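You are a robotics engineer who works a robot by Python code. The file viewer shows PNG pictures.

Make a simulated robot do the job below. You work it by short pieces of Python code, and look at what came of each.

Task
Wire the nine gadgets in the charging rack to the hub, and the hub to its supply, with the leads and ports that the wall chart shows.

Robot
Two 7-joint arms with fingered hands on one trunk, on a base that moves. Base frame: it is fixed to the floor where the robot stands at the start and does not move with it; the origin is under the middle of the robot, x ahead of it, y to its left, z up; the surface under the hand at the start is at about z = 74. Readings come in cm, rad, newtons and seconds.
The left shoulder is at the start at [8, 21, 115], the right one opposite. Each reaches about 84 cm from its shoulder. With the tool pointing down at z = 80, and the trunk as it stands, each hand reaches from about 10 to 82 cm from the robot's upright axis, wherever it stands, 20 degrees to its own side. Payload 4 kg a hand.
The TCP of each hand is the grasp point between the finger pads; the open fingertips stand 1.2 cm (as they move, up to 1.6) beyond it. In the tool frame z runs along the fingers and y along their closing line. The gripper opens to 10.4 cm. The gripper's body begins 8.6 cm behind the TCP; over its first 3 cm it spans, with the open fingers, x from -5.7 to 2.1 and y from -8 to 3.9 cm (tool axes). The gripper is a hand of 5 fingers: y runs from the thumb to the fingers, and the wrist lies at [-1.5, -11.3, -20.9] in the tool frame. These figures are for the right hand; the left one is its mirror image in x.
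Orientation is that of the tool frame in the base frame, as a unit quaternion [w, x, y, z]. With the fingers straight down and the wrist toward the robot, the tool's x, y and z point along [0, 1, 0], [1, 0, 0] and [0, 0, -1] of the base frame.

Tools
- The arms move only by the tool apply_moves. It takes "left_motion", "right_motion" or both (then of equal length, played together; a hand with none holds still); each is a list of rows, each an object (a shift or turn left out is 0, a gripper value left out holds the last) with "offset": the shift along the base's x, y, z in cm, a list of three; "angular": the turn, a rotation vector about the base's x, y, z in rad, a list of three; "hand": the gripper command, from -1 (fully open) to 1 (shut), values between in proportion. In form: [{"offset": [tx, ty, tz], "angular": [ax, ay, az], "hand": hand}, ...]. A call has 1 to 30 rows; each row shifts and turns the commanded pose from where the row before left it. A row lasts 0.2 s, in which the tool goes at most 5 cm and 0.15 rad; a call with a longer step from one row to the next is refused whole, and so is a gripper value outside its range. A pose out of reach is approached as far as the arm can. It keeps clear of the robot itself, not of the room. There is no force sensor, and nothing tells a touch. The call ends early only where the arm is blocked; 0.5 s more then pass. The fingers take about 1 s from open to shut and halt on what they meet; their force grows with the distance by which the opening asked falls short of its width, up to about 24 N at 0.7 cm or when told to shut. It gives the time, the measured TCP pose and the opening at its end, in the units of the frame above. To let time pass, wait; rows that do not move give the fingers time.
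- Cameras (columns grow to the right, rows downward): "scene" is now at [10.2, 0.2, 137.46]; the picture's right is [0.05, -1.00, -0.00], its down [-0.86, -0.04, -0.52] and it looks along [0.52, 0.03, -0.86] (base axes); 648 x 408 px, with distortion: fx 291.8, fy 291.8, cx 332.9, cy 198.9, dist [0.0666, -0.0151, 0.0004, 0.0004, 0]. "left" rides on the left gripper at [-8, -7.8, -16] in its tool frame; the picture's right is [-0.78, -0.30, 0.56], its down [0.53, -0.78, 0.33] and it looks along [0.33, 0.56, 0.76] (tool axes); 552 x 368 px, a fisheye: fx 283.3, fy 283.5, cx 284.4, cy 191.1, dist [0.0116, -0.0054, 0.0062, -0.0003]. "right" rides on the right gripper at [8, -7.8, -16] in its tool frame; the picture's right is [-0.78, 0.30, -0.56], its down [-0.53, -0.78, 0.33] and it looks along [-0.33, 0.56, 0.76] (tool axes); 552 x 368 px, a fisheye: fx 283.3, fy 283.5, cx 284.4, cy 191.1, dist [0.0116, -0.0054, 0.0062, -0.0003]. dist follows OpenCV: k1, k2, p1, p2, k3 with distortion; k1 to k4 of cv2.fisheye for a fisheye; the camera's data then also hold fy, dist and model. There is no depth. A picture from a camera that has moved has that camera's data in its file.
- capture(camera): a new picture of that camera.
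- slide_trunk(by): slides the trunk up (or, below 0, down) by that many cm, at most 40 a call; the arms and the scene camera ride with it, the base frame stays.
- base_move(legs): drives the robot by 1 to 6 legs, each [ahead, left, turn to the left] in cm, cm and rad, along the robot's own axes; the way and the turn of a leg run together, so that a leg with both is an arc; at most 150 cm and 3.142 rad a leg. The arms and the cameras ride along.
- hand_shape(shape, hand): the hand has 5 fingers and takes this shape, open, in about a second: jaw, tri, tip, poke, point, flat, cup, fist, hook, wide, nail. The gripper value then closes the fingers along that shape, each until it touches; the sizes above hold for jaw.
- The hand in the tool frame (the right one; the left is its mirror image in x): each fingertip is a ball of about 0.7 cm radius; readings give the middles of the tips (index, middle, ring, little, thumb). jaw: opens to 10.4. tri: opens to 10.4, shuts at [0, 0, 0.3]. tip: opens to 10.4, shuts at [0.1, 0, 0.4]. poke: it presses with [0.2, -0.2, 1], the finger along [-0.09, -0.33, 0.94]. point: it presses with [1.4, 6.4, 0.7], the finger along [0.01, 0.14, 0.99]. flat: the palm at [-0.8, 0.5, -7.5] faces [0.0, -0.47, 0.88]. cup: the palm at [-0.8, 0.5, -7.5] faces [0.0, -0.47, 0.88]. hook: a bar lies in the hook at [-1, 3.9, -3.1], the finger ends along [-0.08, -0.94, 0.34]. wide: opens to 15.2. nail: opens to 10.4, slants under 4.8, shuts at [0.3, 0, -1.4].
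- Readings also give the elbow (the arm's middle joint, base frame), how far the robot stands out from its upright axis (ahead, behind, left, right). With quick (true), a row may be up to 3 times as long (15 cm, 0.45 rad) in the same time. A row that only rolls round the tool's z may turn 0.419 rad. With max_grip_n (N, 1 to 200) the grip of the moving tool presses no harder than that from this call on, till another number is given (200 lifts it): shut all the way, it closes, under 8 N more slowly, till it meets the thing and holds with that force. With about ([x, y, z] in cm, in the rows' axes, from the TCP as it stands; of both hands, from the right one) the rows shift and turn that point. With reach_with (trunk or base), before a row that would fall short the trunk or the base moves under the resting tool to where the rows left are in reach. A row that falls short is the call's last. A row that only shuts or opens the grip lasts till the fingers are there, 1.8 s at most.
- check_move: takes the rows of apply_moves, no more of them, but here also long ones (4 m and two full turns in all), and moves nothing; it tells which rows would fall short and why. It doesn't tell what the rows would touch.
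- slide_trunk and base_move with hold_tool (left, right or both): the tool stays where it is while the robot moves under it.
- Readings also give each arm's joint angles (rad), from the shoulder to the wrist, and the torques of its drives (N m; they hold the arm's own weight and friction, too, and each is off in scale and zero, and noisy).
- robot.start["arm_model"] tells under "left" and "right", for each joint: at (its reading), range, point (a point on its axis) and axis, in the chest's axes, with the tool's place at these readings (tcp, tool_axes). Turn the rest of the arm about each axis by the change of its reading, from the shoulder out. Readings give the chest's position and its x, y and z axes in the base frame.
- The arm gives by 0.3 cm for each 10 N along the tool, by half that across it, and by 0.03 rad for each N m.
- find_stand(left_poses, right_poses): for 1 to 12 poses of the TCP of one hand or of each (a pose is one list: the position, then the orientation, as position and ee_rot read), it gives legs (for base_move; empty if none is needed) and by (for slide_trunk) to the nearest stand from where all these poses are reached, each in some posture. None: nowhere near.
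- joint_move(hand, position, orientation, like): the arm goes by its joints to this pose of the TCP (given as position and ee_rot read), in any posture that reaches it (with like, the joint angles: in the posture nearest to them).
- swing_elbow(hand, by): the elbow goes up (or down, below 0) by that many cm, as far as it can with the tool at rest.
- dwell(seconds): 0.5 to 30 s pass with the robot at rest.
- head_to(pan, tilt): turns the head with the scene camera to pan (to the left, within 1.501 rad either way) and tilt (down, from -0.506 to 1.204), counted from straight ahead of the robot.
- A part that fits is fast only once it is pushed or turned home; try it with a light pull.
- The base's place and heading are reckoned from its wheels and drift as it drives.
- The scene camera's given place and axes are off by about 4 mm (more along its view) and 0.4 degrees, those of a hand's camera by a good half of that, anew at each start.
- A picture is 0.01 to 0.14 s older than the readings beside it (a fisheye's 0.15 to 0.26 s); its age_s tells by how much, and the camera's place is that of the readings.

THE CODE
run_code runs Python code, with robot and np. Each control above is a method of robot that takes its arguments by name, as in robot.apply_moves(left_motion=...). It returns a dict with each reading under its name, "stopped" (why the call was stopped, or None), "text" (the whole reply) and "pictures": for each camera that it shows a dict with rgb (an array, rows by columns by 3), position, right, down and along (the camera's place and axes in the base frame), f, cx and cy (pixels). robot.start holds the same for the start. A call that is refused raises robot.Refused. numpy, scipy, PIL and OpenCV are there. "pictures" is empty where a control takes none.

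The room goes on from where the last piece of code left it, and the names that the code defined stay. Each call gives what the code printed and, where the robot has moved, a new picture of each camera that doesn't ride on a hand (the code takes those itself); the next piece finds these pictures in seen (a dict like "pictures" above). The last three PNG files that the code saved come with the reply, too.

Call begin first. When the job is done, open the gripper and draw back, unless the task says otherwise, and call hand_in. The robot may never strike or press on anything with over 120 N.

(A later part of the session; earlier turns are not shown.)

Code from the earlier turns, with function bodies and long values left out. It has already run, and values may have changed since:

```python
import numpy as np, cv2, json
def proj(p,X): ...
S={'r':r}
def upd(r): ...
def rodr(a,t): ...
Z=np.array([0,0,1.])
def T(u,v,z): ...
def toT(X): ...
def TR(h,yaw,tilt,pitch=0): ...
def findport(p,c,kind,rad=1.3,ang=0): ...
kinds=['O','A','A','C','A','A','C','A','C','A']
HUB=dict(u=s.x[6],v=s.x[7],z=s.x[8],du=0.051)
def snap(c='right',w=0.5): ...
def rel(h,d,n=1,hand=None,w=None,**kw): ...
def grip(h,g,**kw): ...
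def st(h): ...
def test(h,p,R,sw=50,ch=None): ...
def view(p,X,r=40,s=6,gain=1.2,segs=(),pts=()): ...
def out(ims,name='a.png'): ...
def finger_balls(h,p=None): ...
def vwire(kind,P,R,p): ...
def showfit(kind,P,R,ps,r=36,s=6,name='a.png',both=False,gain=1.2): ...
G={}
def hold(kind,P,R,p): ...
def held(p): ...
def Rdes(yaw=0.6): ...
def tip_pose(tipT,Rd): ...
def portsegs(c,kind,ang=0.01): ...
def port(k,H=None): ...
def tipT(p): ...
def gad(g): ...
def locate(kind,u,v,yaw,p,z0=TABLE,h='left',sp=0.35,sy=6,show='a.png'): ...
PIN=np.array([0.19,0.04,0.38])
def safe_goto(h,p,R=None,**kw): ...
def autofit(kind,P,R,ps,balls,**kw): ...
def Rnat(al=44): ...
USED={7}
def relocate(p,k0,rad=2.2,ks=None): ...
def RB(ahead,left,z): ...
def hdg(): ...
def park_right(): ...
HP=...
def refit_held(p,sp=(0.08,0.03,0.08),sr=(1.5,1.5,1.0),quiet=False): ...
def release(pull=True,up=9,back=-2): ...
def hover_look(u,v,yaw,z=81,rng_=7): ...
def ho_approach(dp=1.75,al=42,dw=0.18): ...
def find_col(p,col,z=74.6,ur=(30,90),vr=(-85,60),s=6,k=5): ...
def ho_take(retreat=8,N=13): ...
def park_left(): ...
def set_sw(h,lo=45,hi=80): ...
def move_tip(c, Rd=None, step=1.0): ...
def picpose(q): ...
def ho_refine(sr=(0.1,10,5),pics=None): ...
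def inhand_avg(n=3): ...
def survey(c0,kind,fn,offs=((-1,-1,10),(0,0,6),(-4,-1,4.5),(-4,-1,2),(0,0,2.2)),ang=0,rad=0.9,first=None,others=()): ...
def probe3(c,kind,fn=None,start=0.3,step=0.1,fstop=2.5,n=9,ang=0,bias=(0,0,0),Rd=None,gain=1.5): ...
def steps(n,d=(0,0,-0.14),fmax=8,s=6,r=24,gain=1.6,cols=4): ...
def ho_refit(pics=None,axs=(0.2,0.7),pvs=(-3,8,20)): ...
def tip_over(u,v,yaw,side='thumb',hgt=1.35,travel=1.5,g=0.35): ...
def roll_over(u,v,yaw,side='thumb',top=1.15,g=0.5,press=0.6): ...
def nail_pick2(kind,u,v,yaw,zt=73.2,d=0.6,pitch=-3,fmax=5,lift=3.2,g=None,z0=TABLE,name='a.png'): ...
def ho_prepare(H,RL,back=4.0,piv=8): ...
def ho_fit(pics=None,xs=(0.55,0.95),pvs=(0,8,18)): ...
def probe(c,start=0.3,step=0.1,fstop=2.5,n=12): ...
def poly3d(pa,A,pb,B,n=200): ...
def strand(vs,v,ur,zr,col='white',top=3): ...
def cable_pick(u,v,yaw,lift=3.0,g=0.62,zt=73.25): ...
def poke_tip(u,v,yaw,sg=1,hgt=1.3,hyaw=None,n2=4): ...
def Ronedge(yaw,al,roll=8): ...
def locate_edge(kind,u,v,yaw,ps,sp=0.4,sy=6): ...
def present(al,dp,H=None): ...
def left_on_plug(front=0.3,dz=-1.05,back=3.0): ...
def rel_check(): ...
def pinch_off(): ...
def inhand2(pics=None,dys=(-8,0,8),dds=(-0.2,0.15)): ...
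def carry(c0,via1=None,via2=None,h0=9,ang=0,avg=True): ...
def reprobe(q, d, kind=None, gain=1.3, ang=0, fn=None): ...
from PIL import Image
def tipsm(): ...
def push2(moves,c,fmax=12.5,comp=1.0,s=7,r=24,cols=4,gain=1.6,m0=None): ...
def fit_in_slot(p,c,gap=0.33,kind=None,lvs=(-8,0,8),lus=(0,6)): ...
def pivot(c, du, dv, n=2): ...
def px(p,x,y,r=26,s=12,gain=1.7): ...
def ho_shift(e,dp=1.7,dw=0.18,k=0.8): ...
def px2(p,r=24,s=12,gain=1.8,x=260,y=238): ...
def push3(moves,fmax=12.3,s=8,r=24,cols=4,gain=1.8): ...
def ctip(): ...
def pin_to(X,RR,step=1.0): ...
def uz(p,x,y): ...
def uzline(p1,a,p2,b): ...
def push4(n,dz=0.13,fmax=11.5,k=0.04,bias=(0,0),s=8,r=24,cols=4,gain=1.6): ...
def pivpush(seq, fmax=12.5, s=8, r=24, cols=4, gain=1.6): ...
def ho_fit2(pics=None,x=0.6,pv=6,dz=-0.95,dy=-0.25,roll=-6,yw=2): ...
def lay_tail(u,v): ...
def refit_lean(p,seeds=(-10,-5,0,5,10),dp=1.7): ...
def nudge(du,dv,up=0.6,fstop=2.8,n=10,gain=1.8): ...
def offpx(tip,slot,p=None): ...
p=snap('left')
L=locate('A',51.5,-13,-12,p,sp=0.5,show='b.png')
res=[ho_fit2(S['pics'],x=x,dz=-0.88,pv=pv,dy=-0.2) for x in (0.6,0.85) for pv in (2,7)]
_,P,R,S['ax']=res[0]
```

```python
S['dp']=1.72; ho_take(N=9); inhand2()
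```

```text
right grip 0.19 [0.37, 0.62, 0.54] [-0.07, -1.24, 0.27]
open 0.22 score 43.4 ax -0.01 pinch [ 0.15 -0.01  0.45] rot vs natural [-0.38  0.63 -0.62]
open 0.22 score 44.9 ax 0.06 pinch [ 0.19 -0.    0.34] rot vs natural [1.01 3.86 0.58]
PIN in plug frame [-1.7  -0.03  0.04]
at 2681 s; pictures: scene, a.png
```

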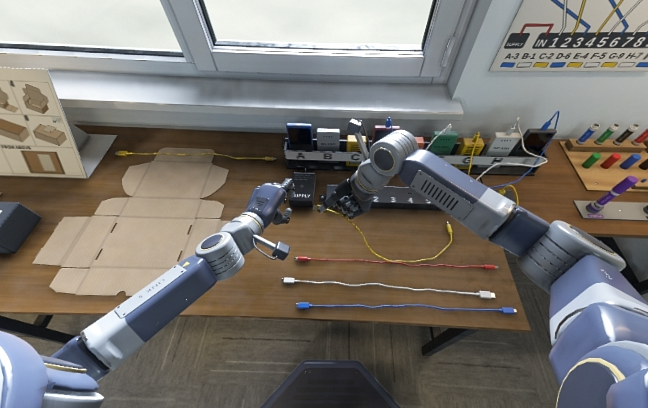

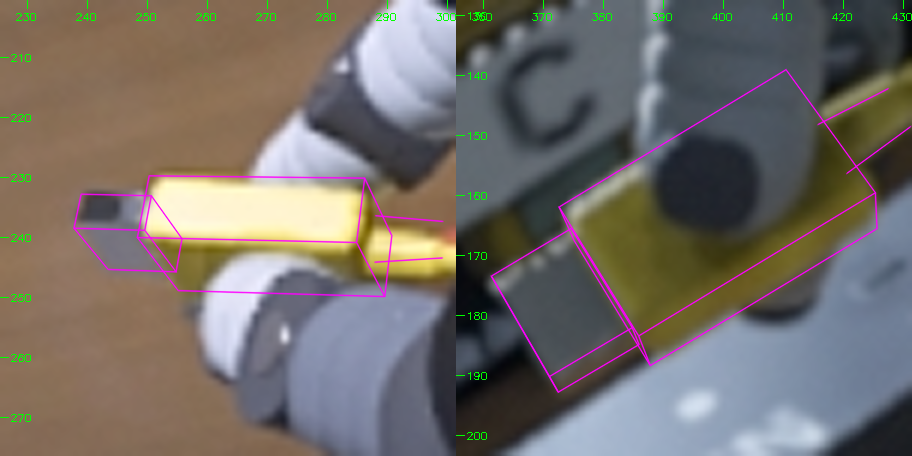

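```python
inhand_avg(); park_left(); set_sw('right')
safe_goto('right',T(53,-28,104),step=2.5); safe_goto('right',T(53,-28,116),step=1.5); set_sw('right'); safe_goto('right',T(53,-26,125),step=1.0)
safe_goto('right',T(54,-17,125),step=1.0); set_sw('right'); upd(robot.dwell(seconds=4))
ps=lay_tail(54,-17); out([view(ps,T(55,-28,78),70,5,1.2)])
```

```text
depths [20.53 20.5  20.7  20.74]
right tcp [ 51.42 -21.51  89.69] q [ 0.5   0.97 -1.36  1.43  1.17 -1.31  1.84] elb [ 31.41 -57.65 106.06] sw 58 open 0.44
right tcp [ 52.98 -27.83 116.04] q [ 0.52  1.5  -0.97  1.41  1.61 -1.79  1.93] elb [ 36.15 -60.25 119.25] sw 60 open 0.43
right tcp [ 54.04 -17.01 125.1 ] q [ 0.2   1.81 -1.06  1.08  1.74 -1.75  2.03] elb [ 39.41 -51.52 129.66] sw 72 open 0.44
right tcp [ 52.88 -32.9  108.03] q [ 0.73  1.4  -1.19  1.5   1.62 -1.61  1.77] elb [ 31.51 -65.21 117.11] sw 67 open 0.25
at 2710 s; pictures: scene, a.png
```

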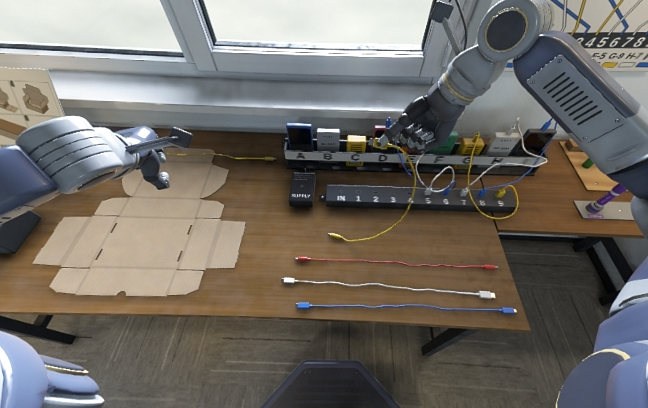

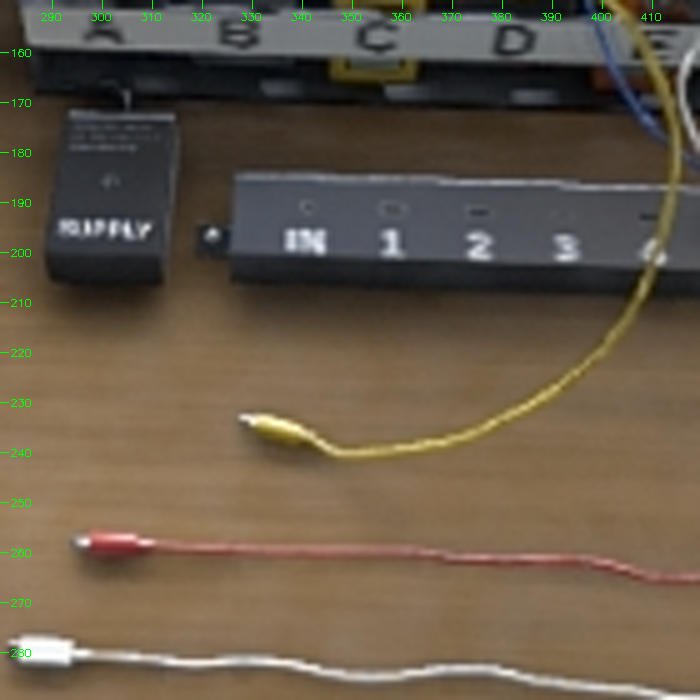

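```python
def over_port(k,ks):
    c0=port(k); print(test('right',*tip_pose(c0,Rdes(0))))
    tp,tR=tip_pose(c0+[-6,0,17],Rdes(0)); safe_goto('right',tp,tR,step=2,astep=0.07); set_sw('right',45,75)
    tp,tR=tip_pose(c0+[-4,0,9],Rdes(0)); safe_goto('right',tp,tR,step=2); st('right')
    p=snap('right'); Image.fromarray(p['rgb']).resize((828,552),Image.LANCZOS).save('b.png')
    P,R=refit_held(p,sp=(0.12,0.02,0.15),sr=(2,3,0.5)); relocate(p,ks[-2] if len(ks)>1 else ks[0],rad=2.0,ks=ks); print(port(k),S['r']['right_fingertips'][0],S['r']['right_fingertips'][4])
    out([view(p,P+Z,30,10,1.5,segs=[(vwire(G['kind'],P,R,p),(255,0,255))]),view(p,T(*port(k)),30,10,1.5,segs=[(portsegs(port(k),kinds[k],HUB['ang']),(0,255,0))])]); return p
p=over_port(4,[1,2,3,4])
```

```text
(True, array([ 0.29,  0.74, -1.26,  0.99, -0.36, -1.3 ,  0.84]), 0.71, 51)
right tcp [ 58.37 -45.84  97.1 ] q [ 0.54  1.11 -1.55  1.64  0.08 -1.8   0.81] elb [ 33.22 -59.79 109.9 ] sw 70 open 0.25
right tcp [ 60.33 -45.7   89.18] q [ 0.49  1.01 -1.64  1.42 -0.01 -1.63  0.91] elb [ 32.24 -58.04 107.06] sw 71 open 0.25
autofit shift [-0.02  0.   -0.03] rot [ 1.42 -2.15  0.17] ax -0.00 score 17.9
coarse [-0.11 -0.32  0.  ] 7.9
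hub shift [ 0.1  -0.04 -0.1 ] ang -1.37 {1: 23.0, 2: 19.0, 3: 14.0, 4: 8.0}
[ 64.33 -45.94  77.16] [0.1, 0.6, 0.46] [0.01, -1.22, 0.25]
at 2719 s; pictures: scene, b.png, a.png
```

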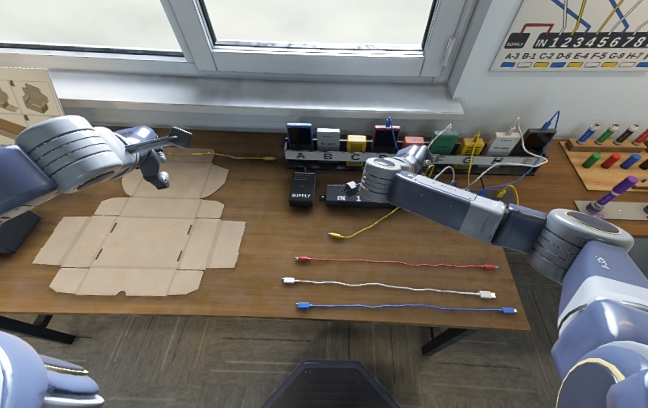

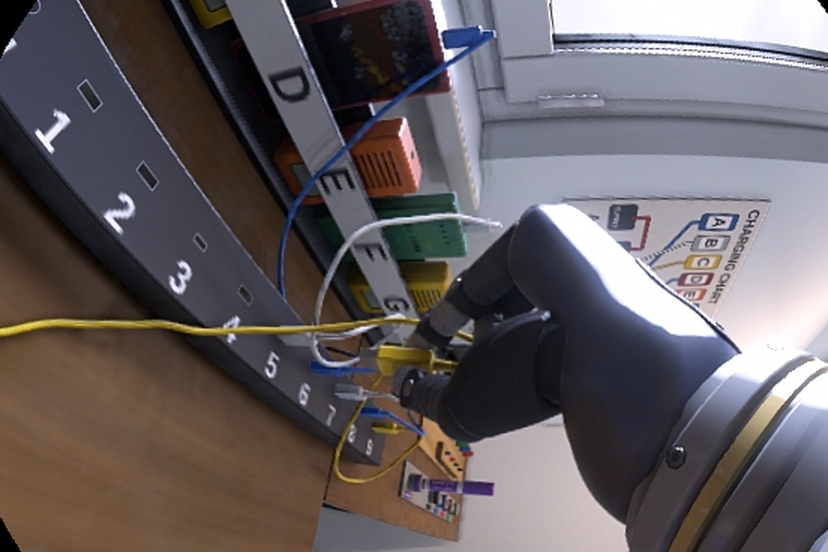

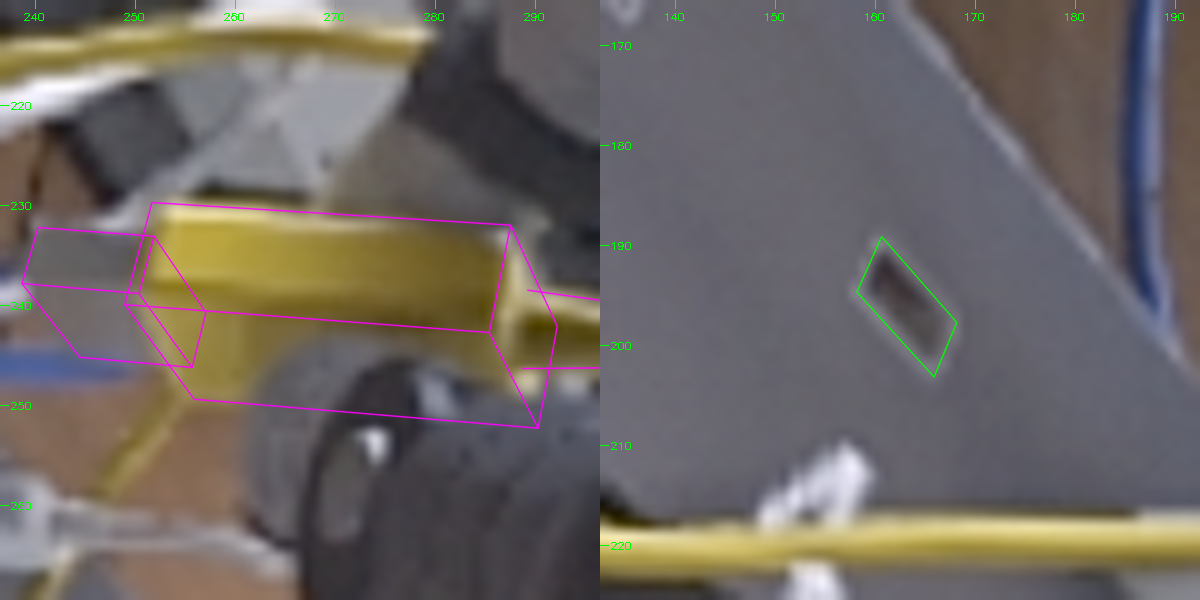

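```python
c0=port(4); p=move_tip(c0+[-1,0,4],Rdes(-1)); res=refit_lean(p,seeds=(-4,0,4,8,12)); _,P,R=res[0]
P0,R0=held(p)
out([view(p,P+Z*0.7,28,9,1.6,segs=[(vwire(G['kind'],P,R,p),(255,0,255))]),view(p,P+Z*0.7,28,9,1.6),view(p,P+Z*0.7,28,9,1.6,segs=[(vwire(G['kind'],P0,R0,p),(255,0,255))])])
```

```text
-4 17.6 up [-0.03  0.01  1.  ] w [ 0.05  1.   -0.01] tip shift [ 0.05 -0.04 -0.  ]
0 18.4 up [-0.02 -0.03  1.  ] w [0.05 1.   0.03] tip shift [0.02 0.05 0.01]
4 18.5 up [-0.01 -0.06  1.  ] w [0.04 1.   0.06] tip shift [-0.01  0.14  0.01]
8 18.0 up [-0.  -0.1  1. ] w [0.04 0.99 0.1 ] tip shift [-0.04  0.23  0.02]
12 17.6 up [ 0.04 -0.19  0.98] w [0.03 0.98 0.19] tip shift [-0.14  0.47  0.09]
at 2722 s; pictures: scene, a.png
```

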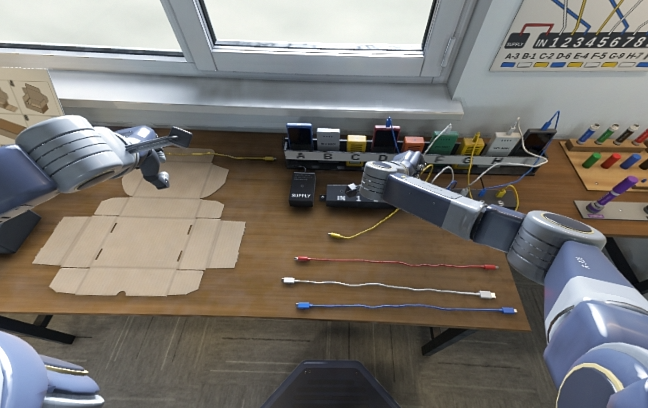

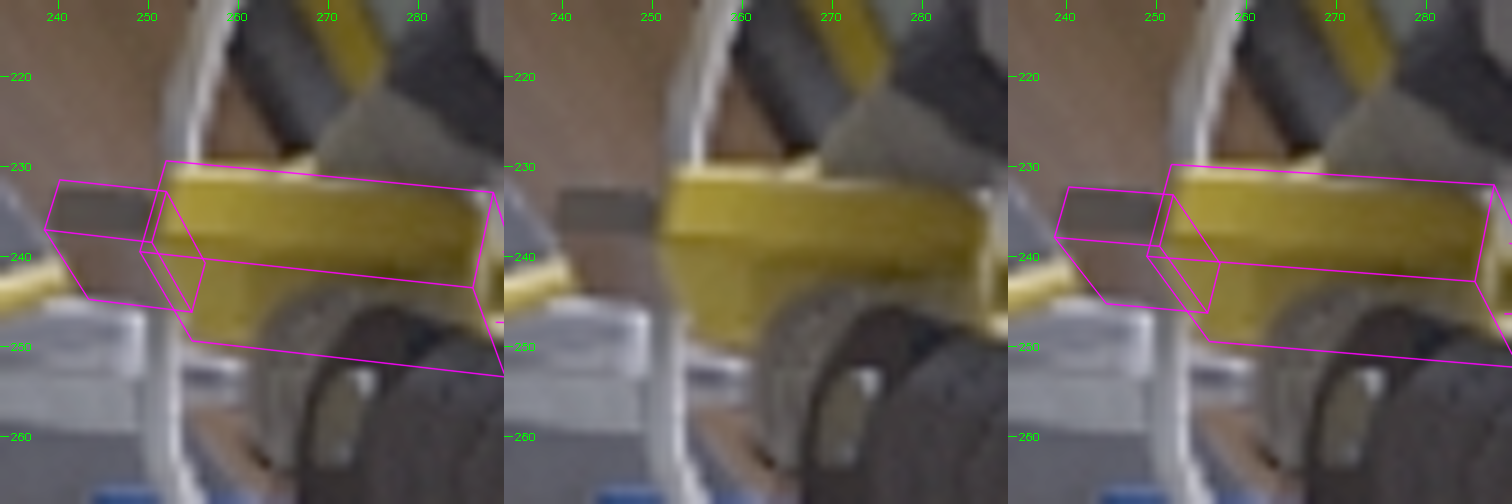

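```python
def refit_tw(p,P,R,seeds=(-4,0,4,8),dp=1.7):
    res=[]
    for s_ in seeds:
        R0=R@rodr(np.array([1.,0,0]),np.radians(s_))
        P1,R1=autofit(G['kind'],P,R0,[p],finger_balls('right',p),sp=(0.1,0.02,0.1),sr=(2,2,1),pivot=(-dp,0,0),rounds=((1.0,1.0),(0.8,0.4)),N=400,quiet=True)
        res.append((S['score'],P1,R1)); print(s_,round(S['score'],1),'up',toT(-R1[:,0]),'w',toT(R1[:,1]))
    res.sort(key=lambda t:-t[0]); return res
res=refit_tw(p,P,R); _,P,R=res[0]
out([view(p,P+Z*0.7,28,12,1.6,segs=[(vwire(G['kind'],P,R,p),(255,0,255))]),view(p,P+Z*0.7,28,12,1.6)])
```

```text
-4 17.9 up [-0.01 -0.06  1.  ] w [0.01 1.   0.06]
0 18.8 up [-0.02 -0.06  1.  ] w [0.06 1.   0.06]
4 19.0 up [-0.02 -0.06  1.  ] w [0.1  0.99 0.06]
8 18.3 up [-0.03 -0.05  1.  ] w [0.15 0.99 0.06]
at 2722 s; pictures: a.png
```

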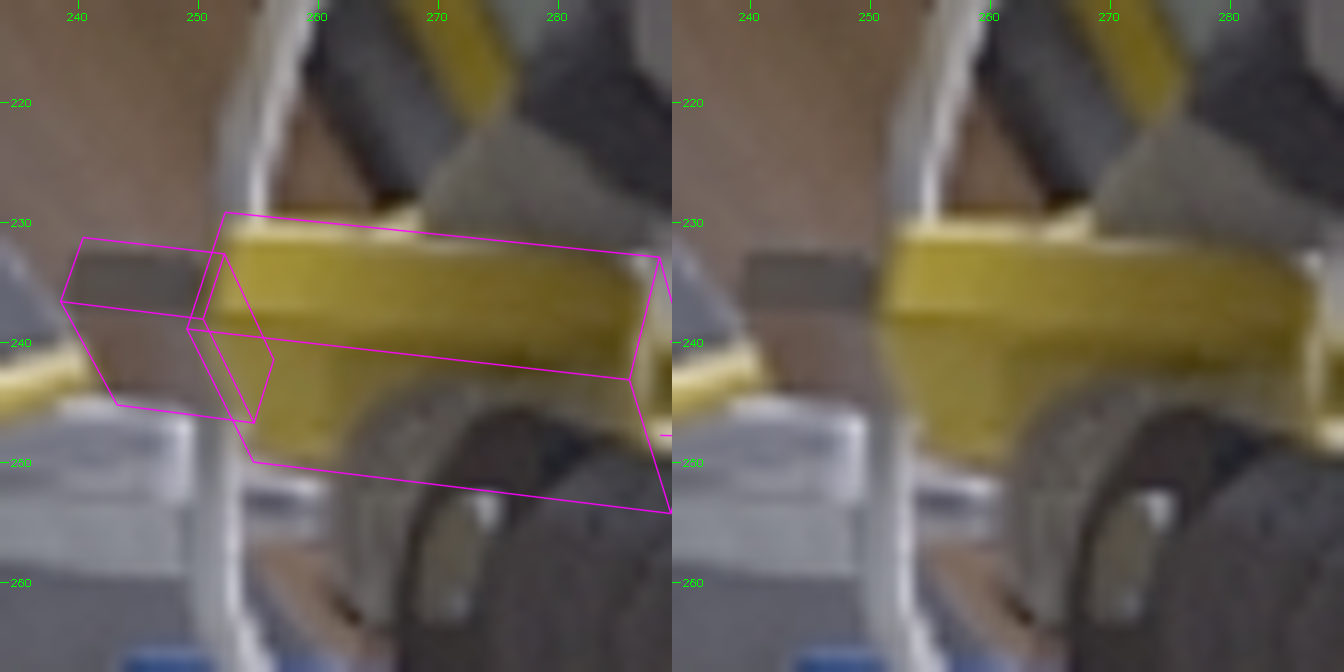

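```python
hold('A',P,R@rodr(np.array([1.,0,0]),np.radians(-0.8)),p)
p3=move_tip(c0+[0,0,3.5],Rdes(-1))
c=survey(c0,'A',findport,offs=((-2,0,3.0),(0,0,2.2)),rad=0.4,ang=HUB['ang'],first=p3)
Image.open('a.png').save('b.png')
c=0.5*(c+c0); q=probe3(c,'A',fn=findport,Rd=Rdes(-1),ang=HUB['ang'],gain=1.8); print(proj(S['pre'],T(*tipT(S['pre']))),proj(S['pre'],T(*q)))
```

```text
tri [ 64.31 -45.97  77.12] d [-0.02 -0.03 -0.04] res [0.043, 0.038, 0.062] sc [18, 15, 17]
autofit shift [ 0.01 -0.    0.01] rot [-0.04  0.2  -0.1 ] ax -0.00 score 15.7
tilt [-0.   -0.01 -1.  ] yaw -0.9808094544493698
pic-CMD sd [0.1  0.09 0.05] local [ 0.02 -0.02  0.  ] 10 tilt [ 0.01  0.   -1.  ]
[[ 0.2   0.1   0.  ]
 [-0.06  0.36  3.08]]
[[241.9  238.32]] [[232.81 238.21]]
at 2738 s; pictures: scene, b.png, a.png
```

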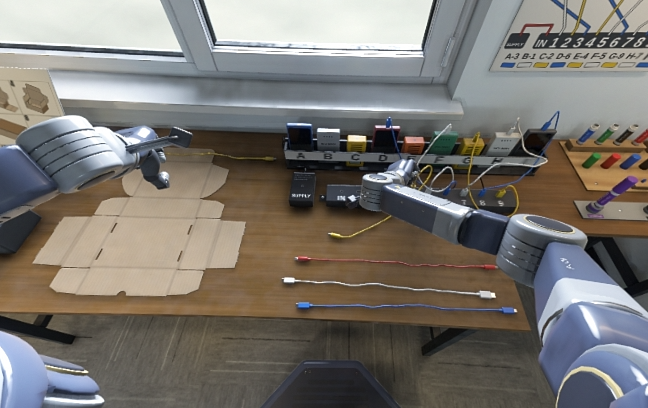

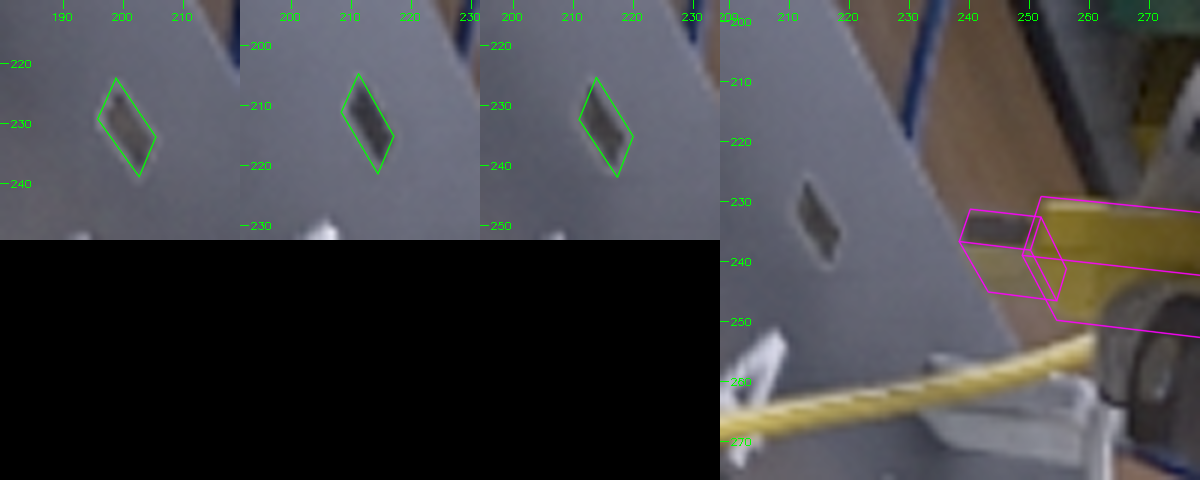

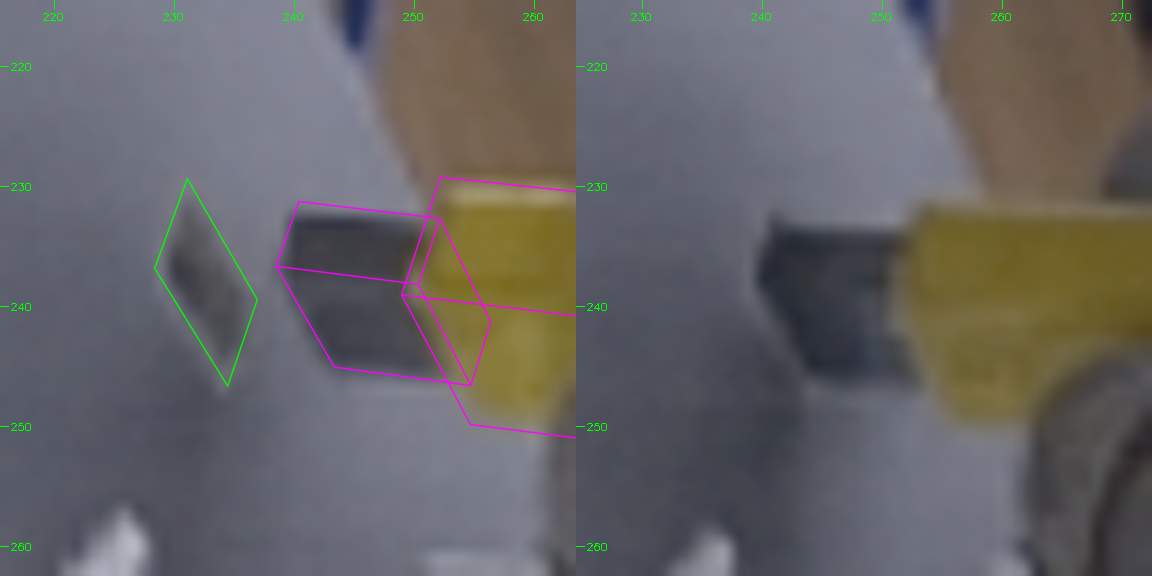

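```python
nudge(0.05,0.11,up=0.6)
```

```text
[[ 0.35  0.25  0.15  0.05 -0.05]
 [-0.31 -0.15  1.73  1.83  3.29]] [-0.06  0.59  3.29]
at 2745 s; pictures: scene, a.png
```

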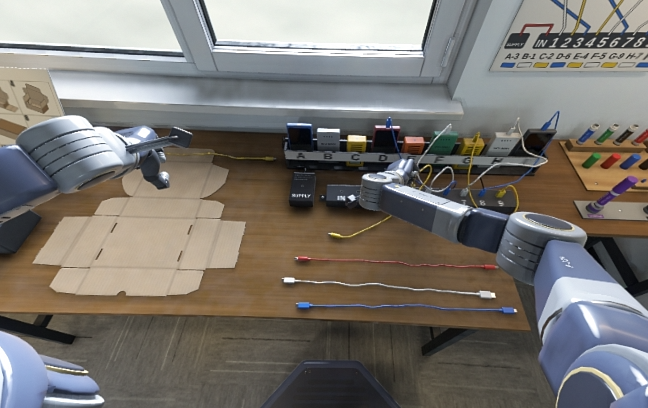

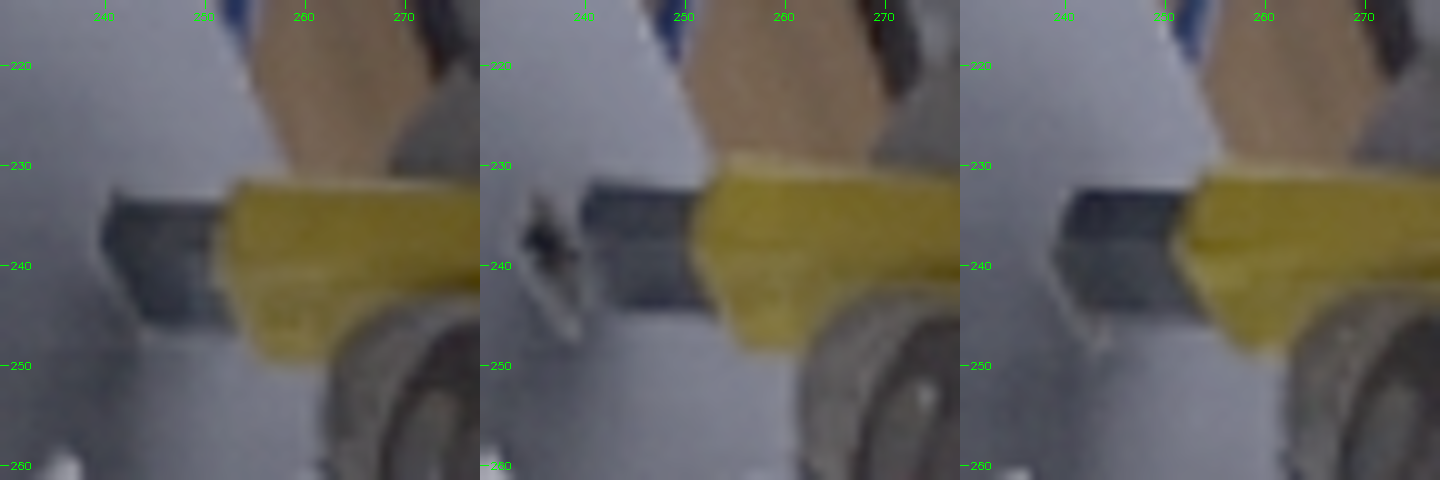

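```python
nudge(-0.10,0.03,up=0.6)
```

```text
[[ 0.35  0.25  0.15  0.05 -0.05]
 [ 0.64  1.44  2.    2.63  2.94]] [-0.62 -0.4   2.94]
at 2752 s; pictures: scene, a.png
```

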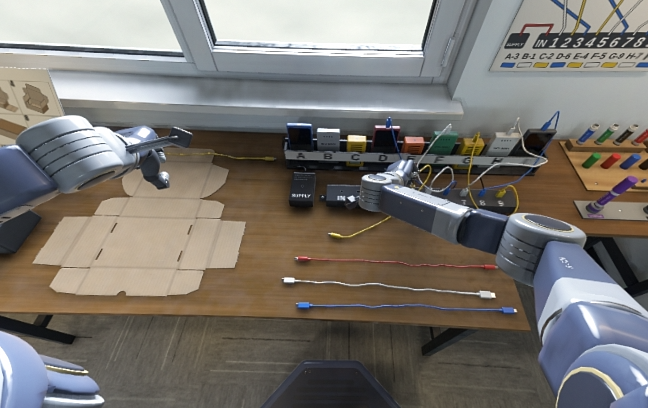

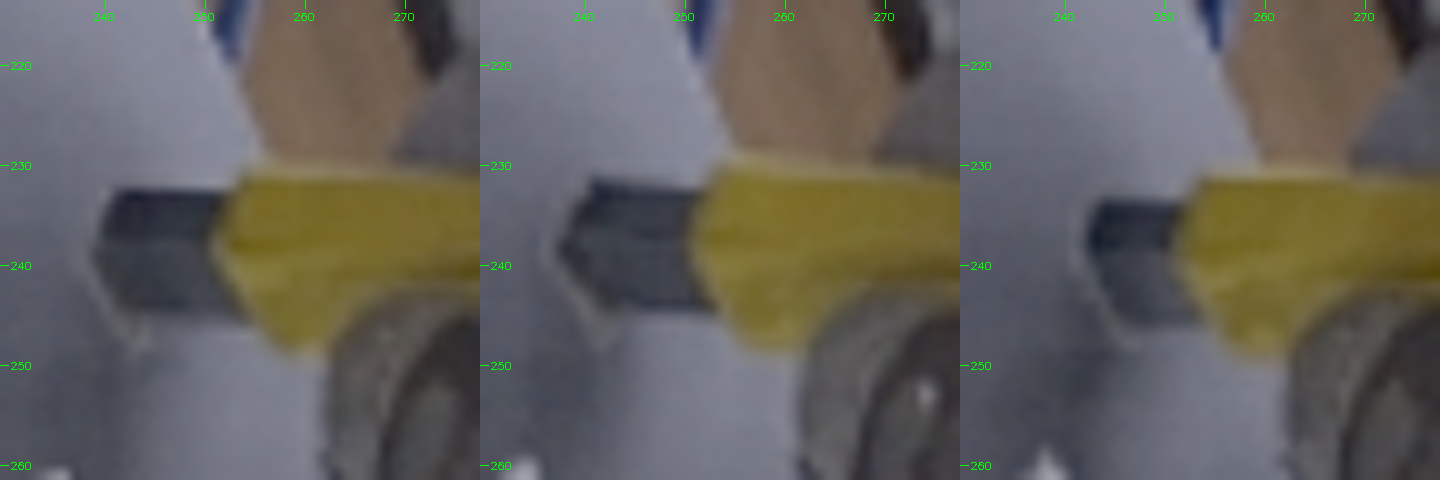

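```python
pivpush([(-1.0,0.2,0.13)]*4+[(-0.3,0,0.13)]*6,fmax=11.8)
```

```text
[[-1.7 -0.7 -1.1 -0.9 -0.6 -1.  -0.8 -0.4 -0.1 -2.6]
 [ 0.2 -0.2  0.4 -0.   0.3  0.2  0.1 -0.3 -1.2 -0.7]
 [ 5.3  5.2  6.2  7.1  9.1 10.   8.2  7.6  9.2 11.6]] thumb [-0.01, -0.96, 0.24] idx [0.02, 0.72, 0.51]
at 2763 s; pictures: scene, a.png
```

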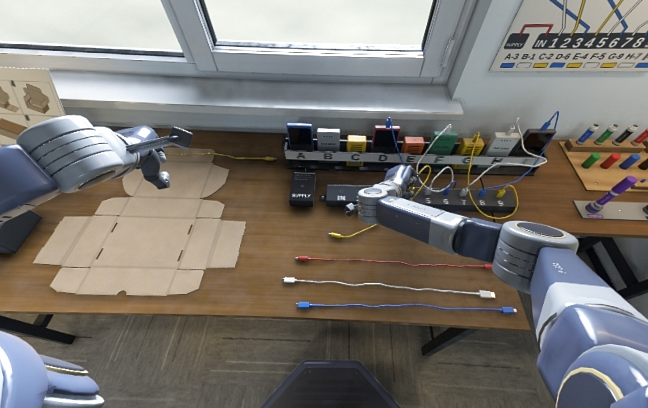

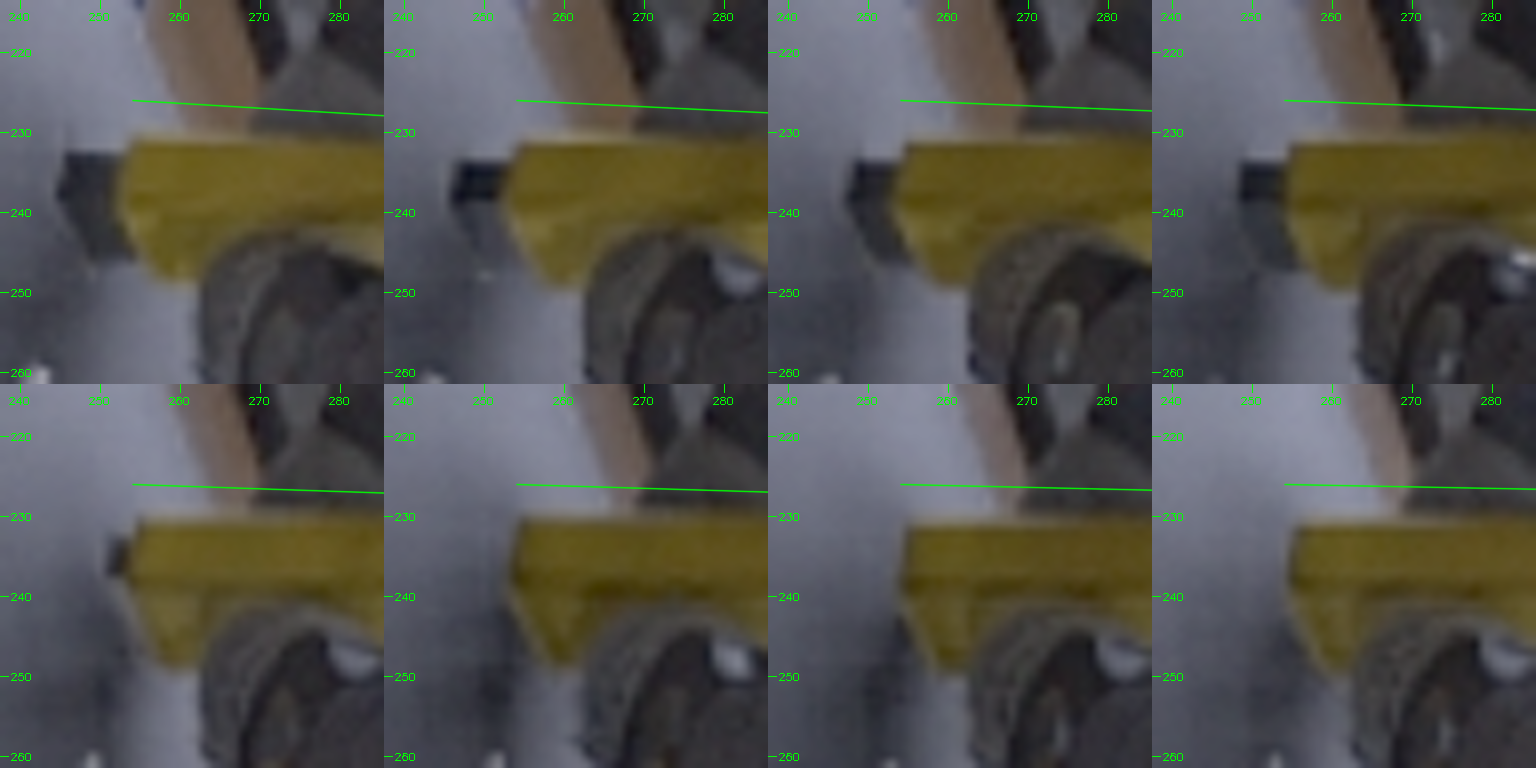

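```python
p=release(pull=True,up=8,back=-1); USED.add(4); Image.open('a.png').save('c.png')
rel('right',(-5,3,12),5); park_right(); set_sw('right')
ps=snap('scene'); print(find_col(ps,'yellow',ur=(46,60),vr=(-35,-10)))
G['kind']='O'; p=hover_look(52.3,-21,-18); set_sw('left'); p=snap('left'); out([view(p,T(52,-22,74.5),40,8,1.1)])
```

```text
pull [8.3, 6.4, 3.7, -0.4, -4.0]
right tcp [ 51.35 -53.89 106.09] q [ 1.5   1.12 -1.24  1.96  1.24 -1.1   0.21] elb [ 11.09 -71.07 109.35] sw 58 open 2.31
[(np.float64(52.0), np.float64(-23.4), 16)]
left tcp [ 54.36 -18.41  81.08] q [ 0.56  1.12 -1.94  1.55  0.4  -0.85  1.22] elb [ 32.81  13.74 110.51] sw 85 open 2.56
left tcp [ 54.31 -18.39  81.07] q [ 0.63  0.89 -1.74  1.55  0.34 -0.94  0.93] elb [ 28.61  13.38 104.64] sw 66 open 2.56
at 2785 s; pictures: scene, c.png, b.png, a.png
```

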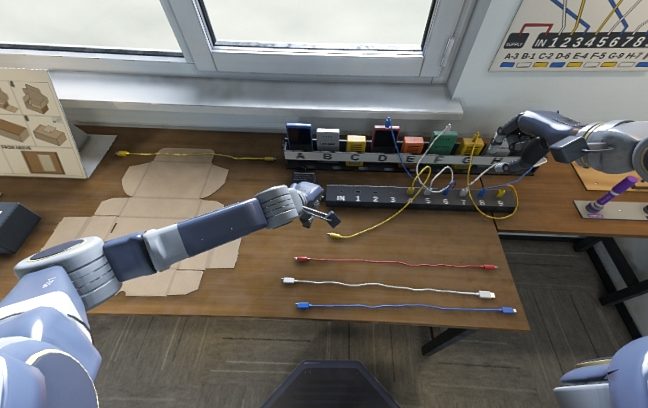

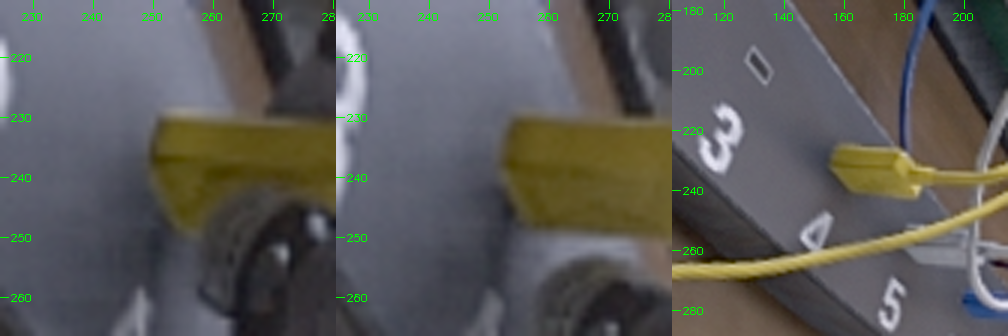

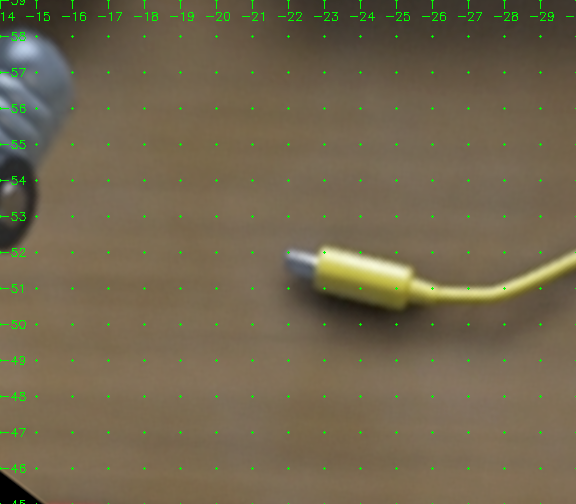

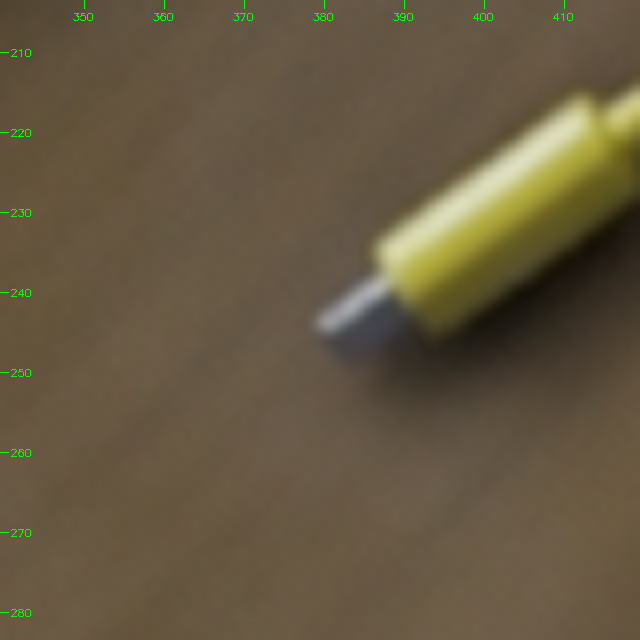

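```python
print(HP); print(np.array(S['r']['right_fingertips']))
f=np.array(S['r']['right_fingertips'])
for al in (42,36,30,24):
    a=Rnat(al)[:,0]; print(al,[ (round(float(-(b-PIN)@a),1),round(float(np.linalg.norm(np.cross(b-PIN,a))),2)) for b in f[1:4]])
print(gad('E'),gad('D'),gad('C'),gad('B'),gad('A'))
```

```text
{'lit': (-5.5, 3.5, -4.5), 'litk': (-5.8, 3, -9), 'idxk': (1.5, 4.3, -8), 'thb': (2.4, -3, -7), 'wrist': (-1.5, -11.3, -20.9), 'cam': (8.7, -8.7, -17.3)}
[[ 0.04  1.91  0.45]
 [-0.78 -0.42 -4.81]
 [-2.47 -0.74 -5.57]
 [-3.58 -0.85 -6.19]
 [ 0.06 -1.97  0.28]]
42 [(4.5, 2.87), (6.1, 2.42), (7.3, 2.27)]
36 [(4.7, 2.4), (6.3, 1.9), (7.4, 1.78)]
30 [(4.9, 1.93), (6.4, 1.47), (7.5, 1.54)]
24 [(5.1, 1.45), (6.4, 1.27), (7.4, 1.68)]
[ 77.62 -47.4   85.59] [ 78.73 -38.93  89.59] [ 78.18 -30.4   85.59] [ 78.89 -21.91  88.19] [ 79.57 -13.42  89.59]
at 2785 s; pictures: none, as the robot has not moved
```

```python
L=locate('O',51.6,-22.8,-12,p,show='b.png'); nail_pick2('O',*L)
```

```text
plug at [ 51.59 -22.85  74.7 ] yaw -13.3 score 23.4
plug at [ 51.48 -23.03  74.7 ] yaw -13.0 score 18.8
corr [-0.11 -0.18] touch: lag -0.18 0.17 [ 2.97 -1.05  0.8 ] [74.82 74.88]
grip 0.77
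lifted, opening 0.61
at 2794 s; pictures: scene, b.png, a.png
```

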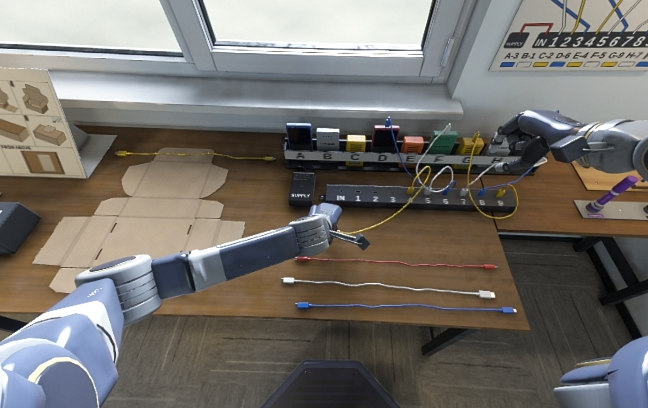

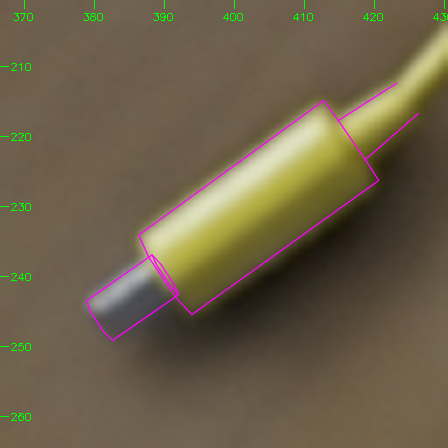

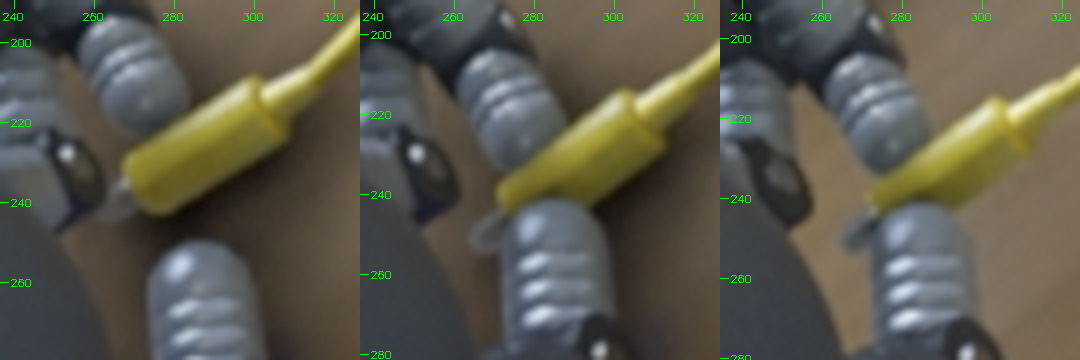

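```python
rel('left',(1,0,6),4)
ho_prepare(RB(51,2,88),TR('left',hdg()-18,-10,-35))
print('alt'); res=[ho_fit2(S['pics'],x=x,dz=-0.7,pv=pv,dy=-0.2) for x in (0.7,) for pv in (2,8,14)]
res.sort(key=lambda t:-t[0]); _,P,R,S['ax']=res[0]; S['ho']=(P,R); showfit('O',P,R,list(S['pics']),r=36,s=8,gain=1.2)
```

```text
left tcp [ 54.03 -21.52  88.06] q [ 1.04  0.56 -1.95  1.74 -0.6  -0.62  1.41] elb [17.4  12.86 98.32] sw 43 open 0.6
right tcp [ 55.13 -25.74  90.2 ] q [ 0.53  1.01 -1.27  1.17  1.44 -1.31  1.31] elb [ 31.62 -58.49 107.07] sw 58 open 2.6
score 16.7 in left tool [ 0.61 -0.24 -0.9 ] rot [-6.02  1.29  1.11] ax -0.19 open 0.55
a [ 0.3   0.94 -0.15]
right {'lit': [52, -32, 89], 'litk': [53, -35, 92], 'idxk': [60, -32, 92], 'thb': [56, -28, 97], 'wrist': [53, -37, 111], 'cam': [62, -31, 109]}
alt
score 15.1 in left tool [ 0.66 -0.24 -0.85] rot [-6.    0.79  0.83] ax -0.21
score 14.5 in left tool [ 0.73 -0.19 -0.74] rot [-5.96  7.32  2.38] ax -0.17
score 13.9 in left tool [ 0.73 -0.19 -0.79] rot [-6.1  12.37  1.  ] ax -0.18
at 2804 s; pictures: scene, a.png
```

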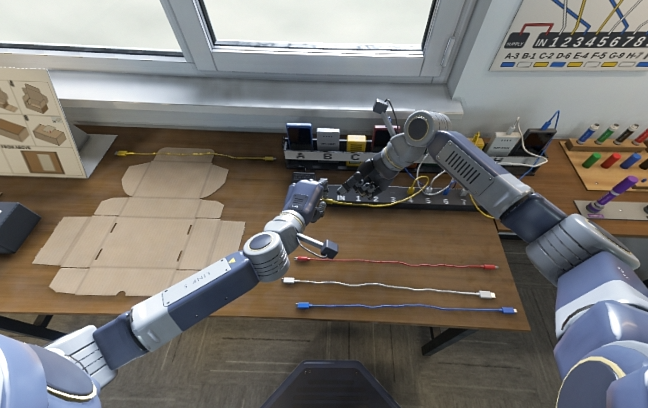

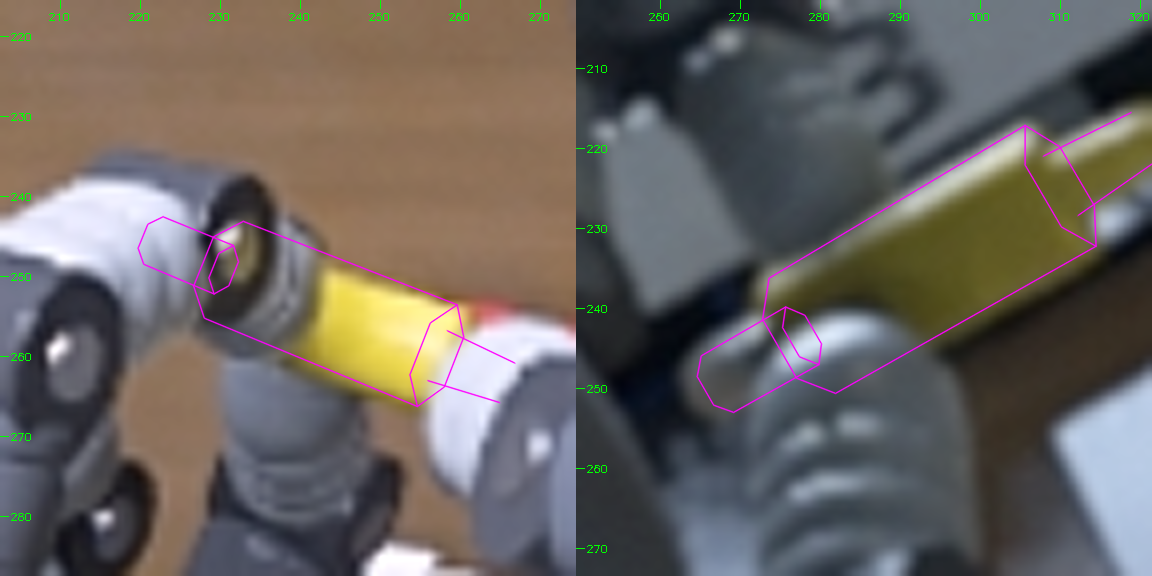

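```python
P,R=S['ho']; pv=P-1.6*R[:,0]; R=R@rodr(np.array([0,1.,0]),np.radians(2.5)); S['ho']=(pv+1.6*R[:,0],R)
grip('right',0.42,max_grip_n=200)
ho_approach(dp=1.8,al=30,dw=0.14); e=ho_refine()
```

```text
left opening 0.53
score 18.0 ax -0.16 PIN in plug frame [-1.64  0.49 -0.15] axis vs natural [ 0.97 -0.24  0.05]
at 2808 s; pictures: scene, b.png, a.png
```

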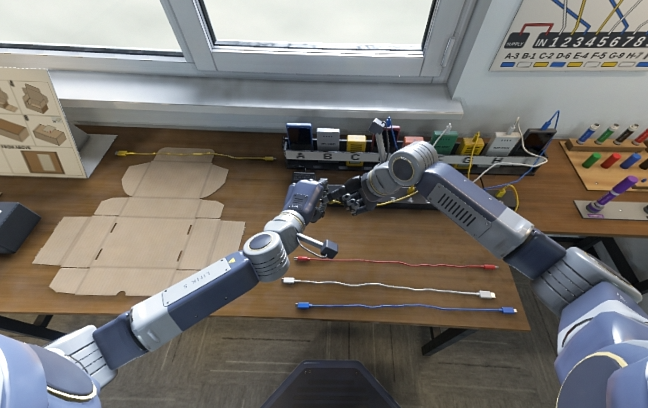

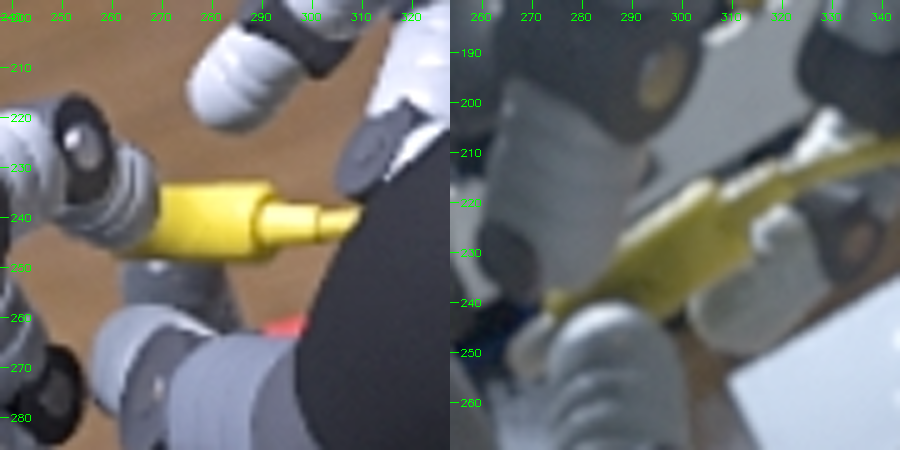

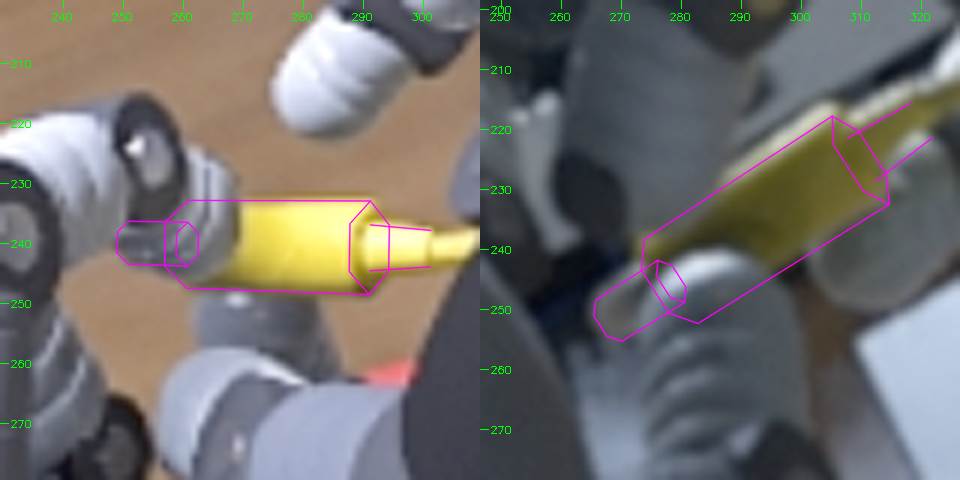

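```python
ho_shift(np.array([-1.62,0.33,-0.1]),dp=1.75,dw=0.12,k=1.0); e=ho_refine(); a,b=S['pics']; out([px(a,275,238,40,7,1.1),px(b,297,230,40,7,1.8)],'b.png')
```

```text
score 21.0 ax -0.27 PIN in plug frame [-1.96  0.13 -0.09] axis vs natural [ 0.96 -0.26  0.05]
at 2810 s; pictures: scene, a.png, b.png
```

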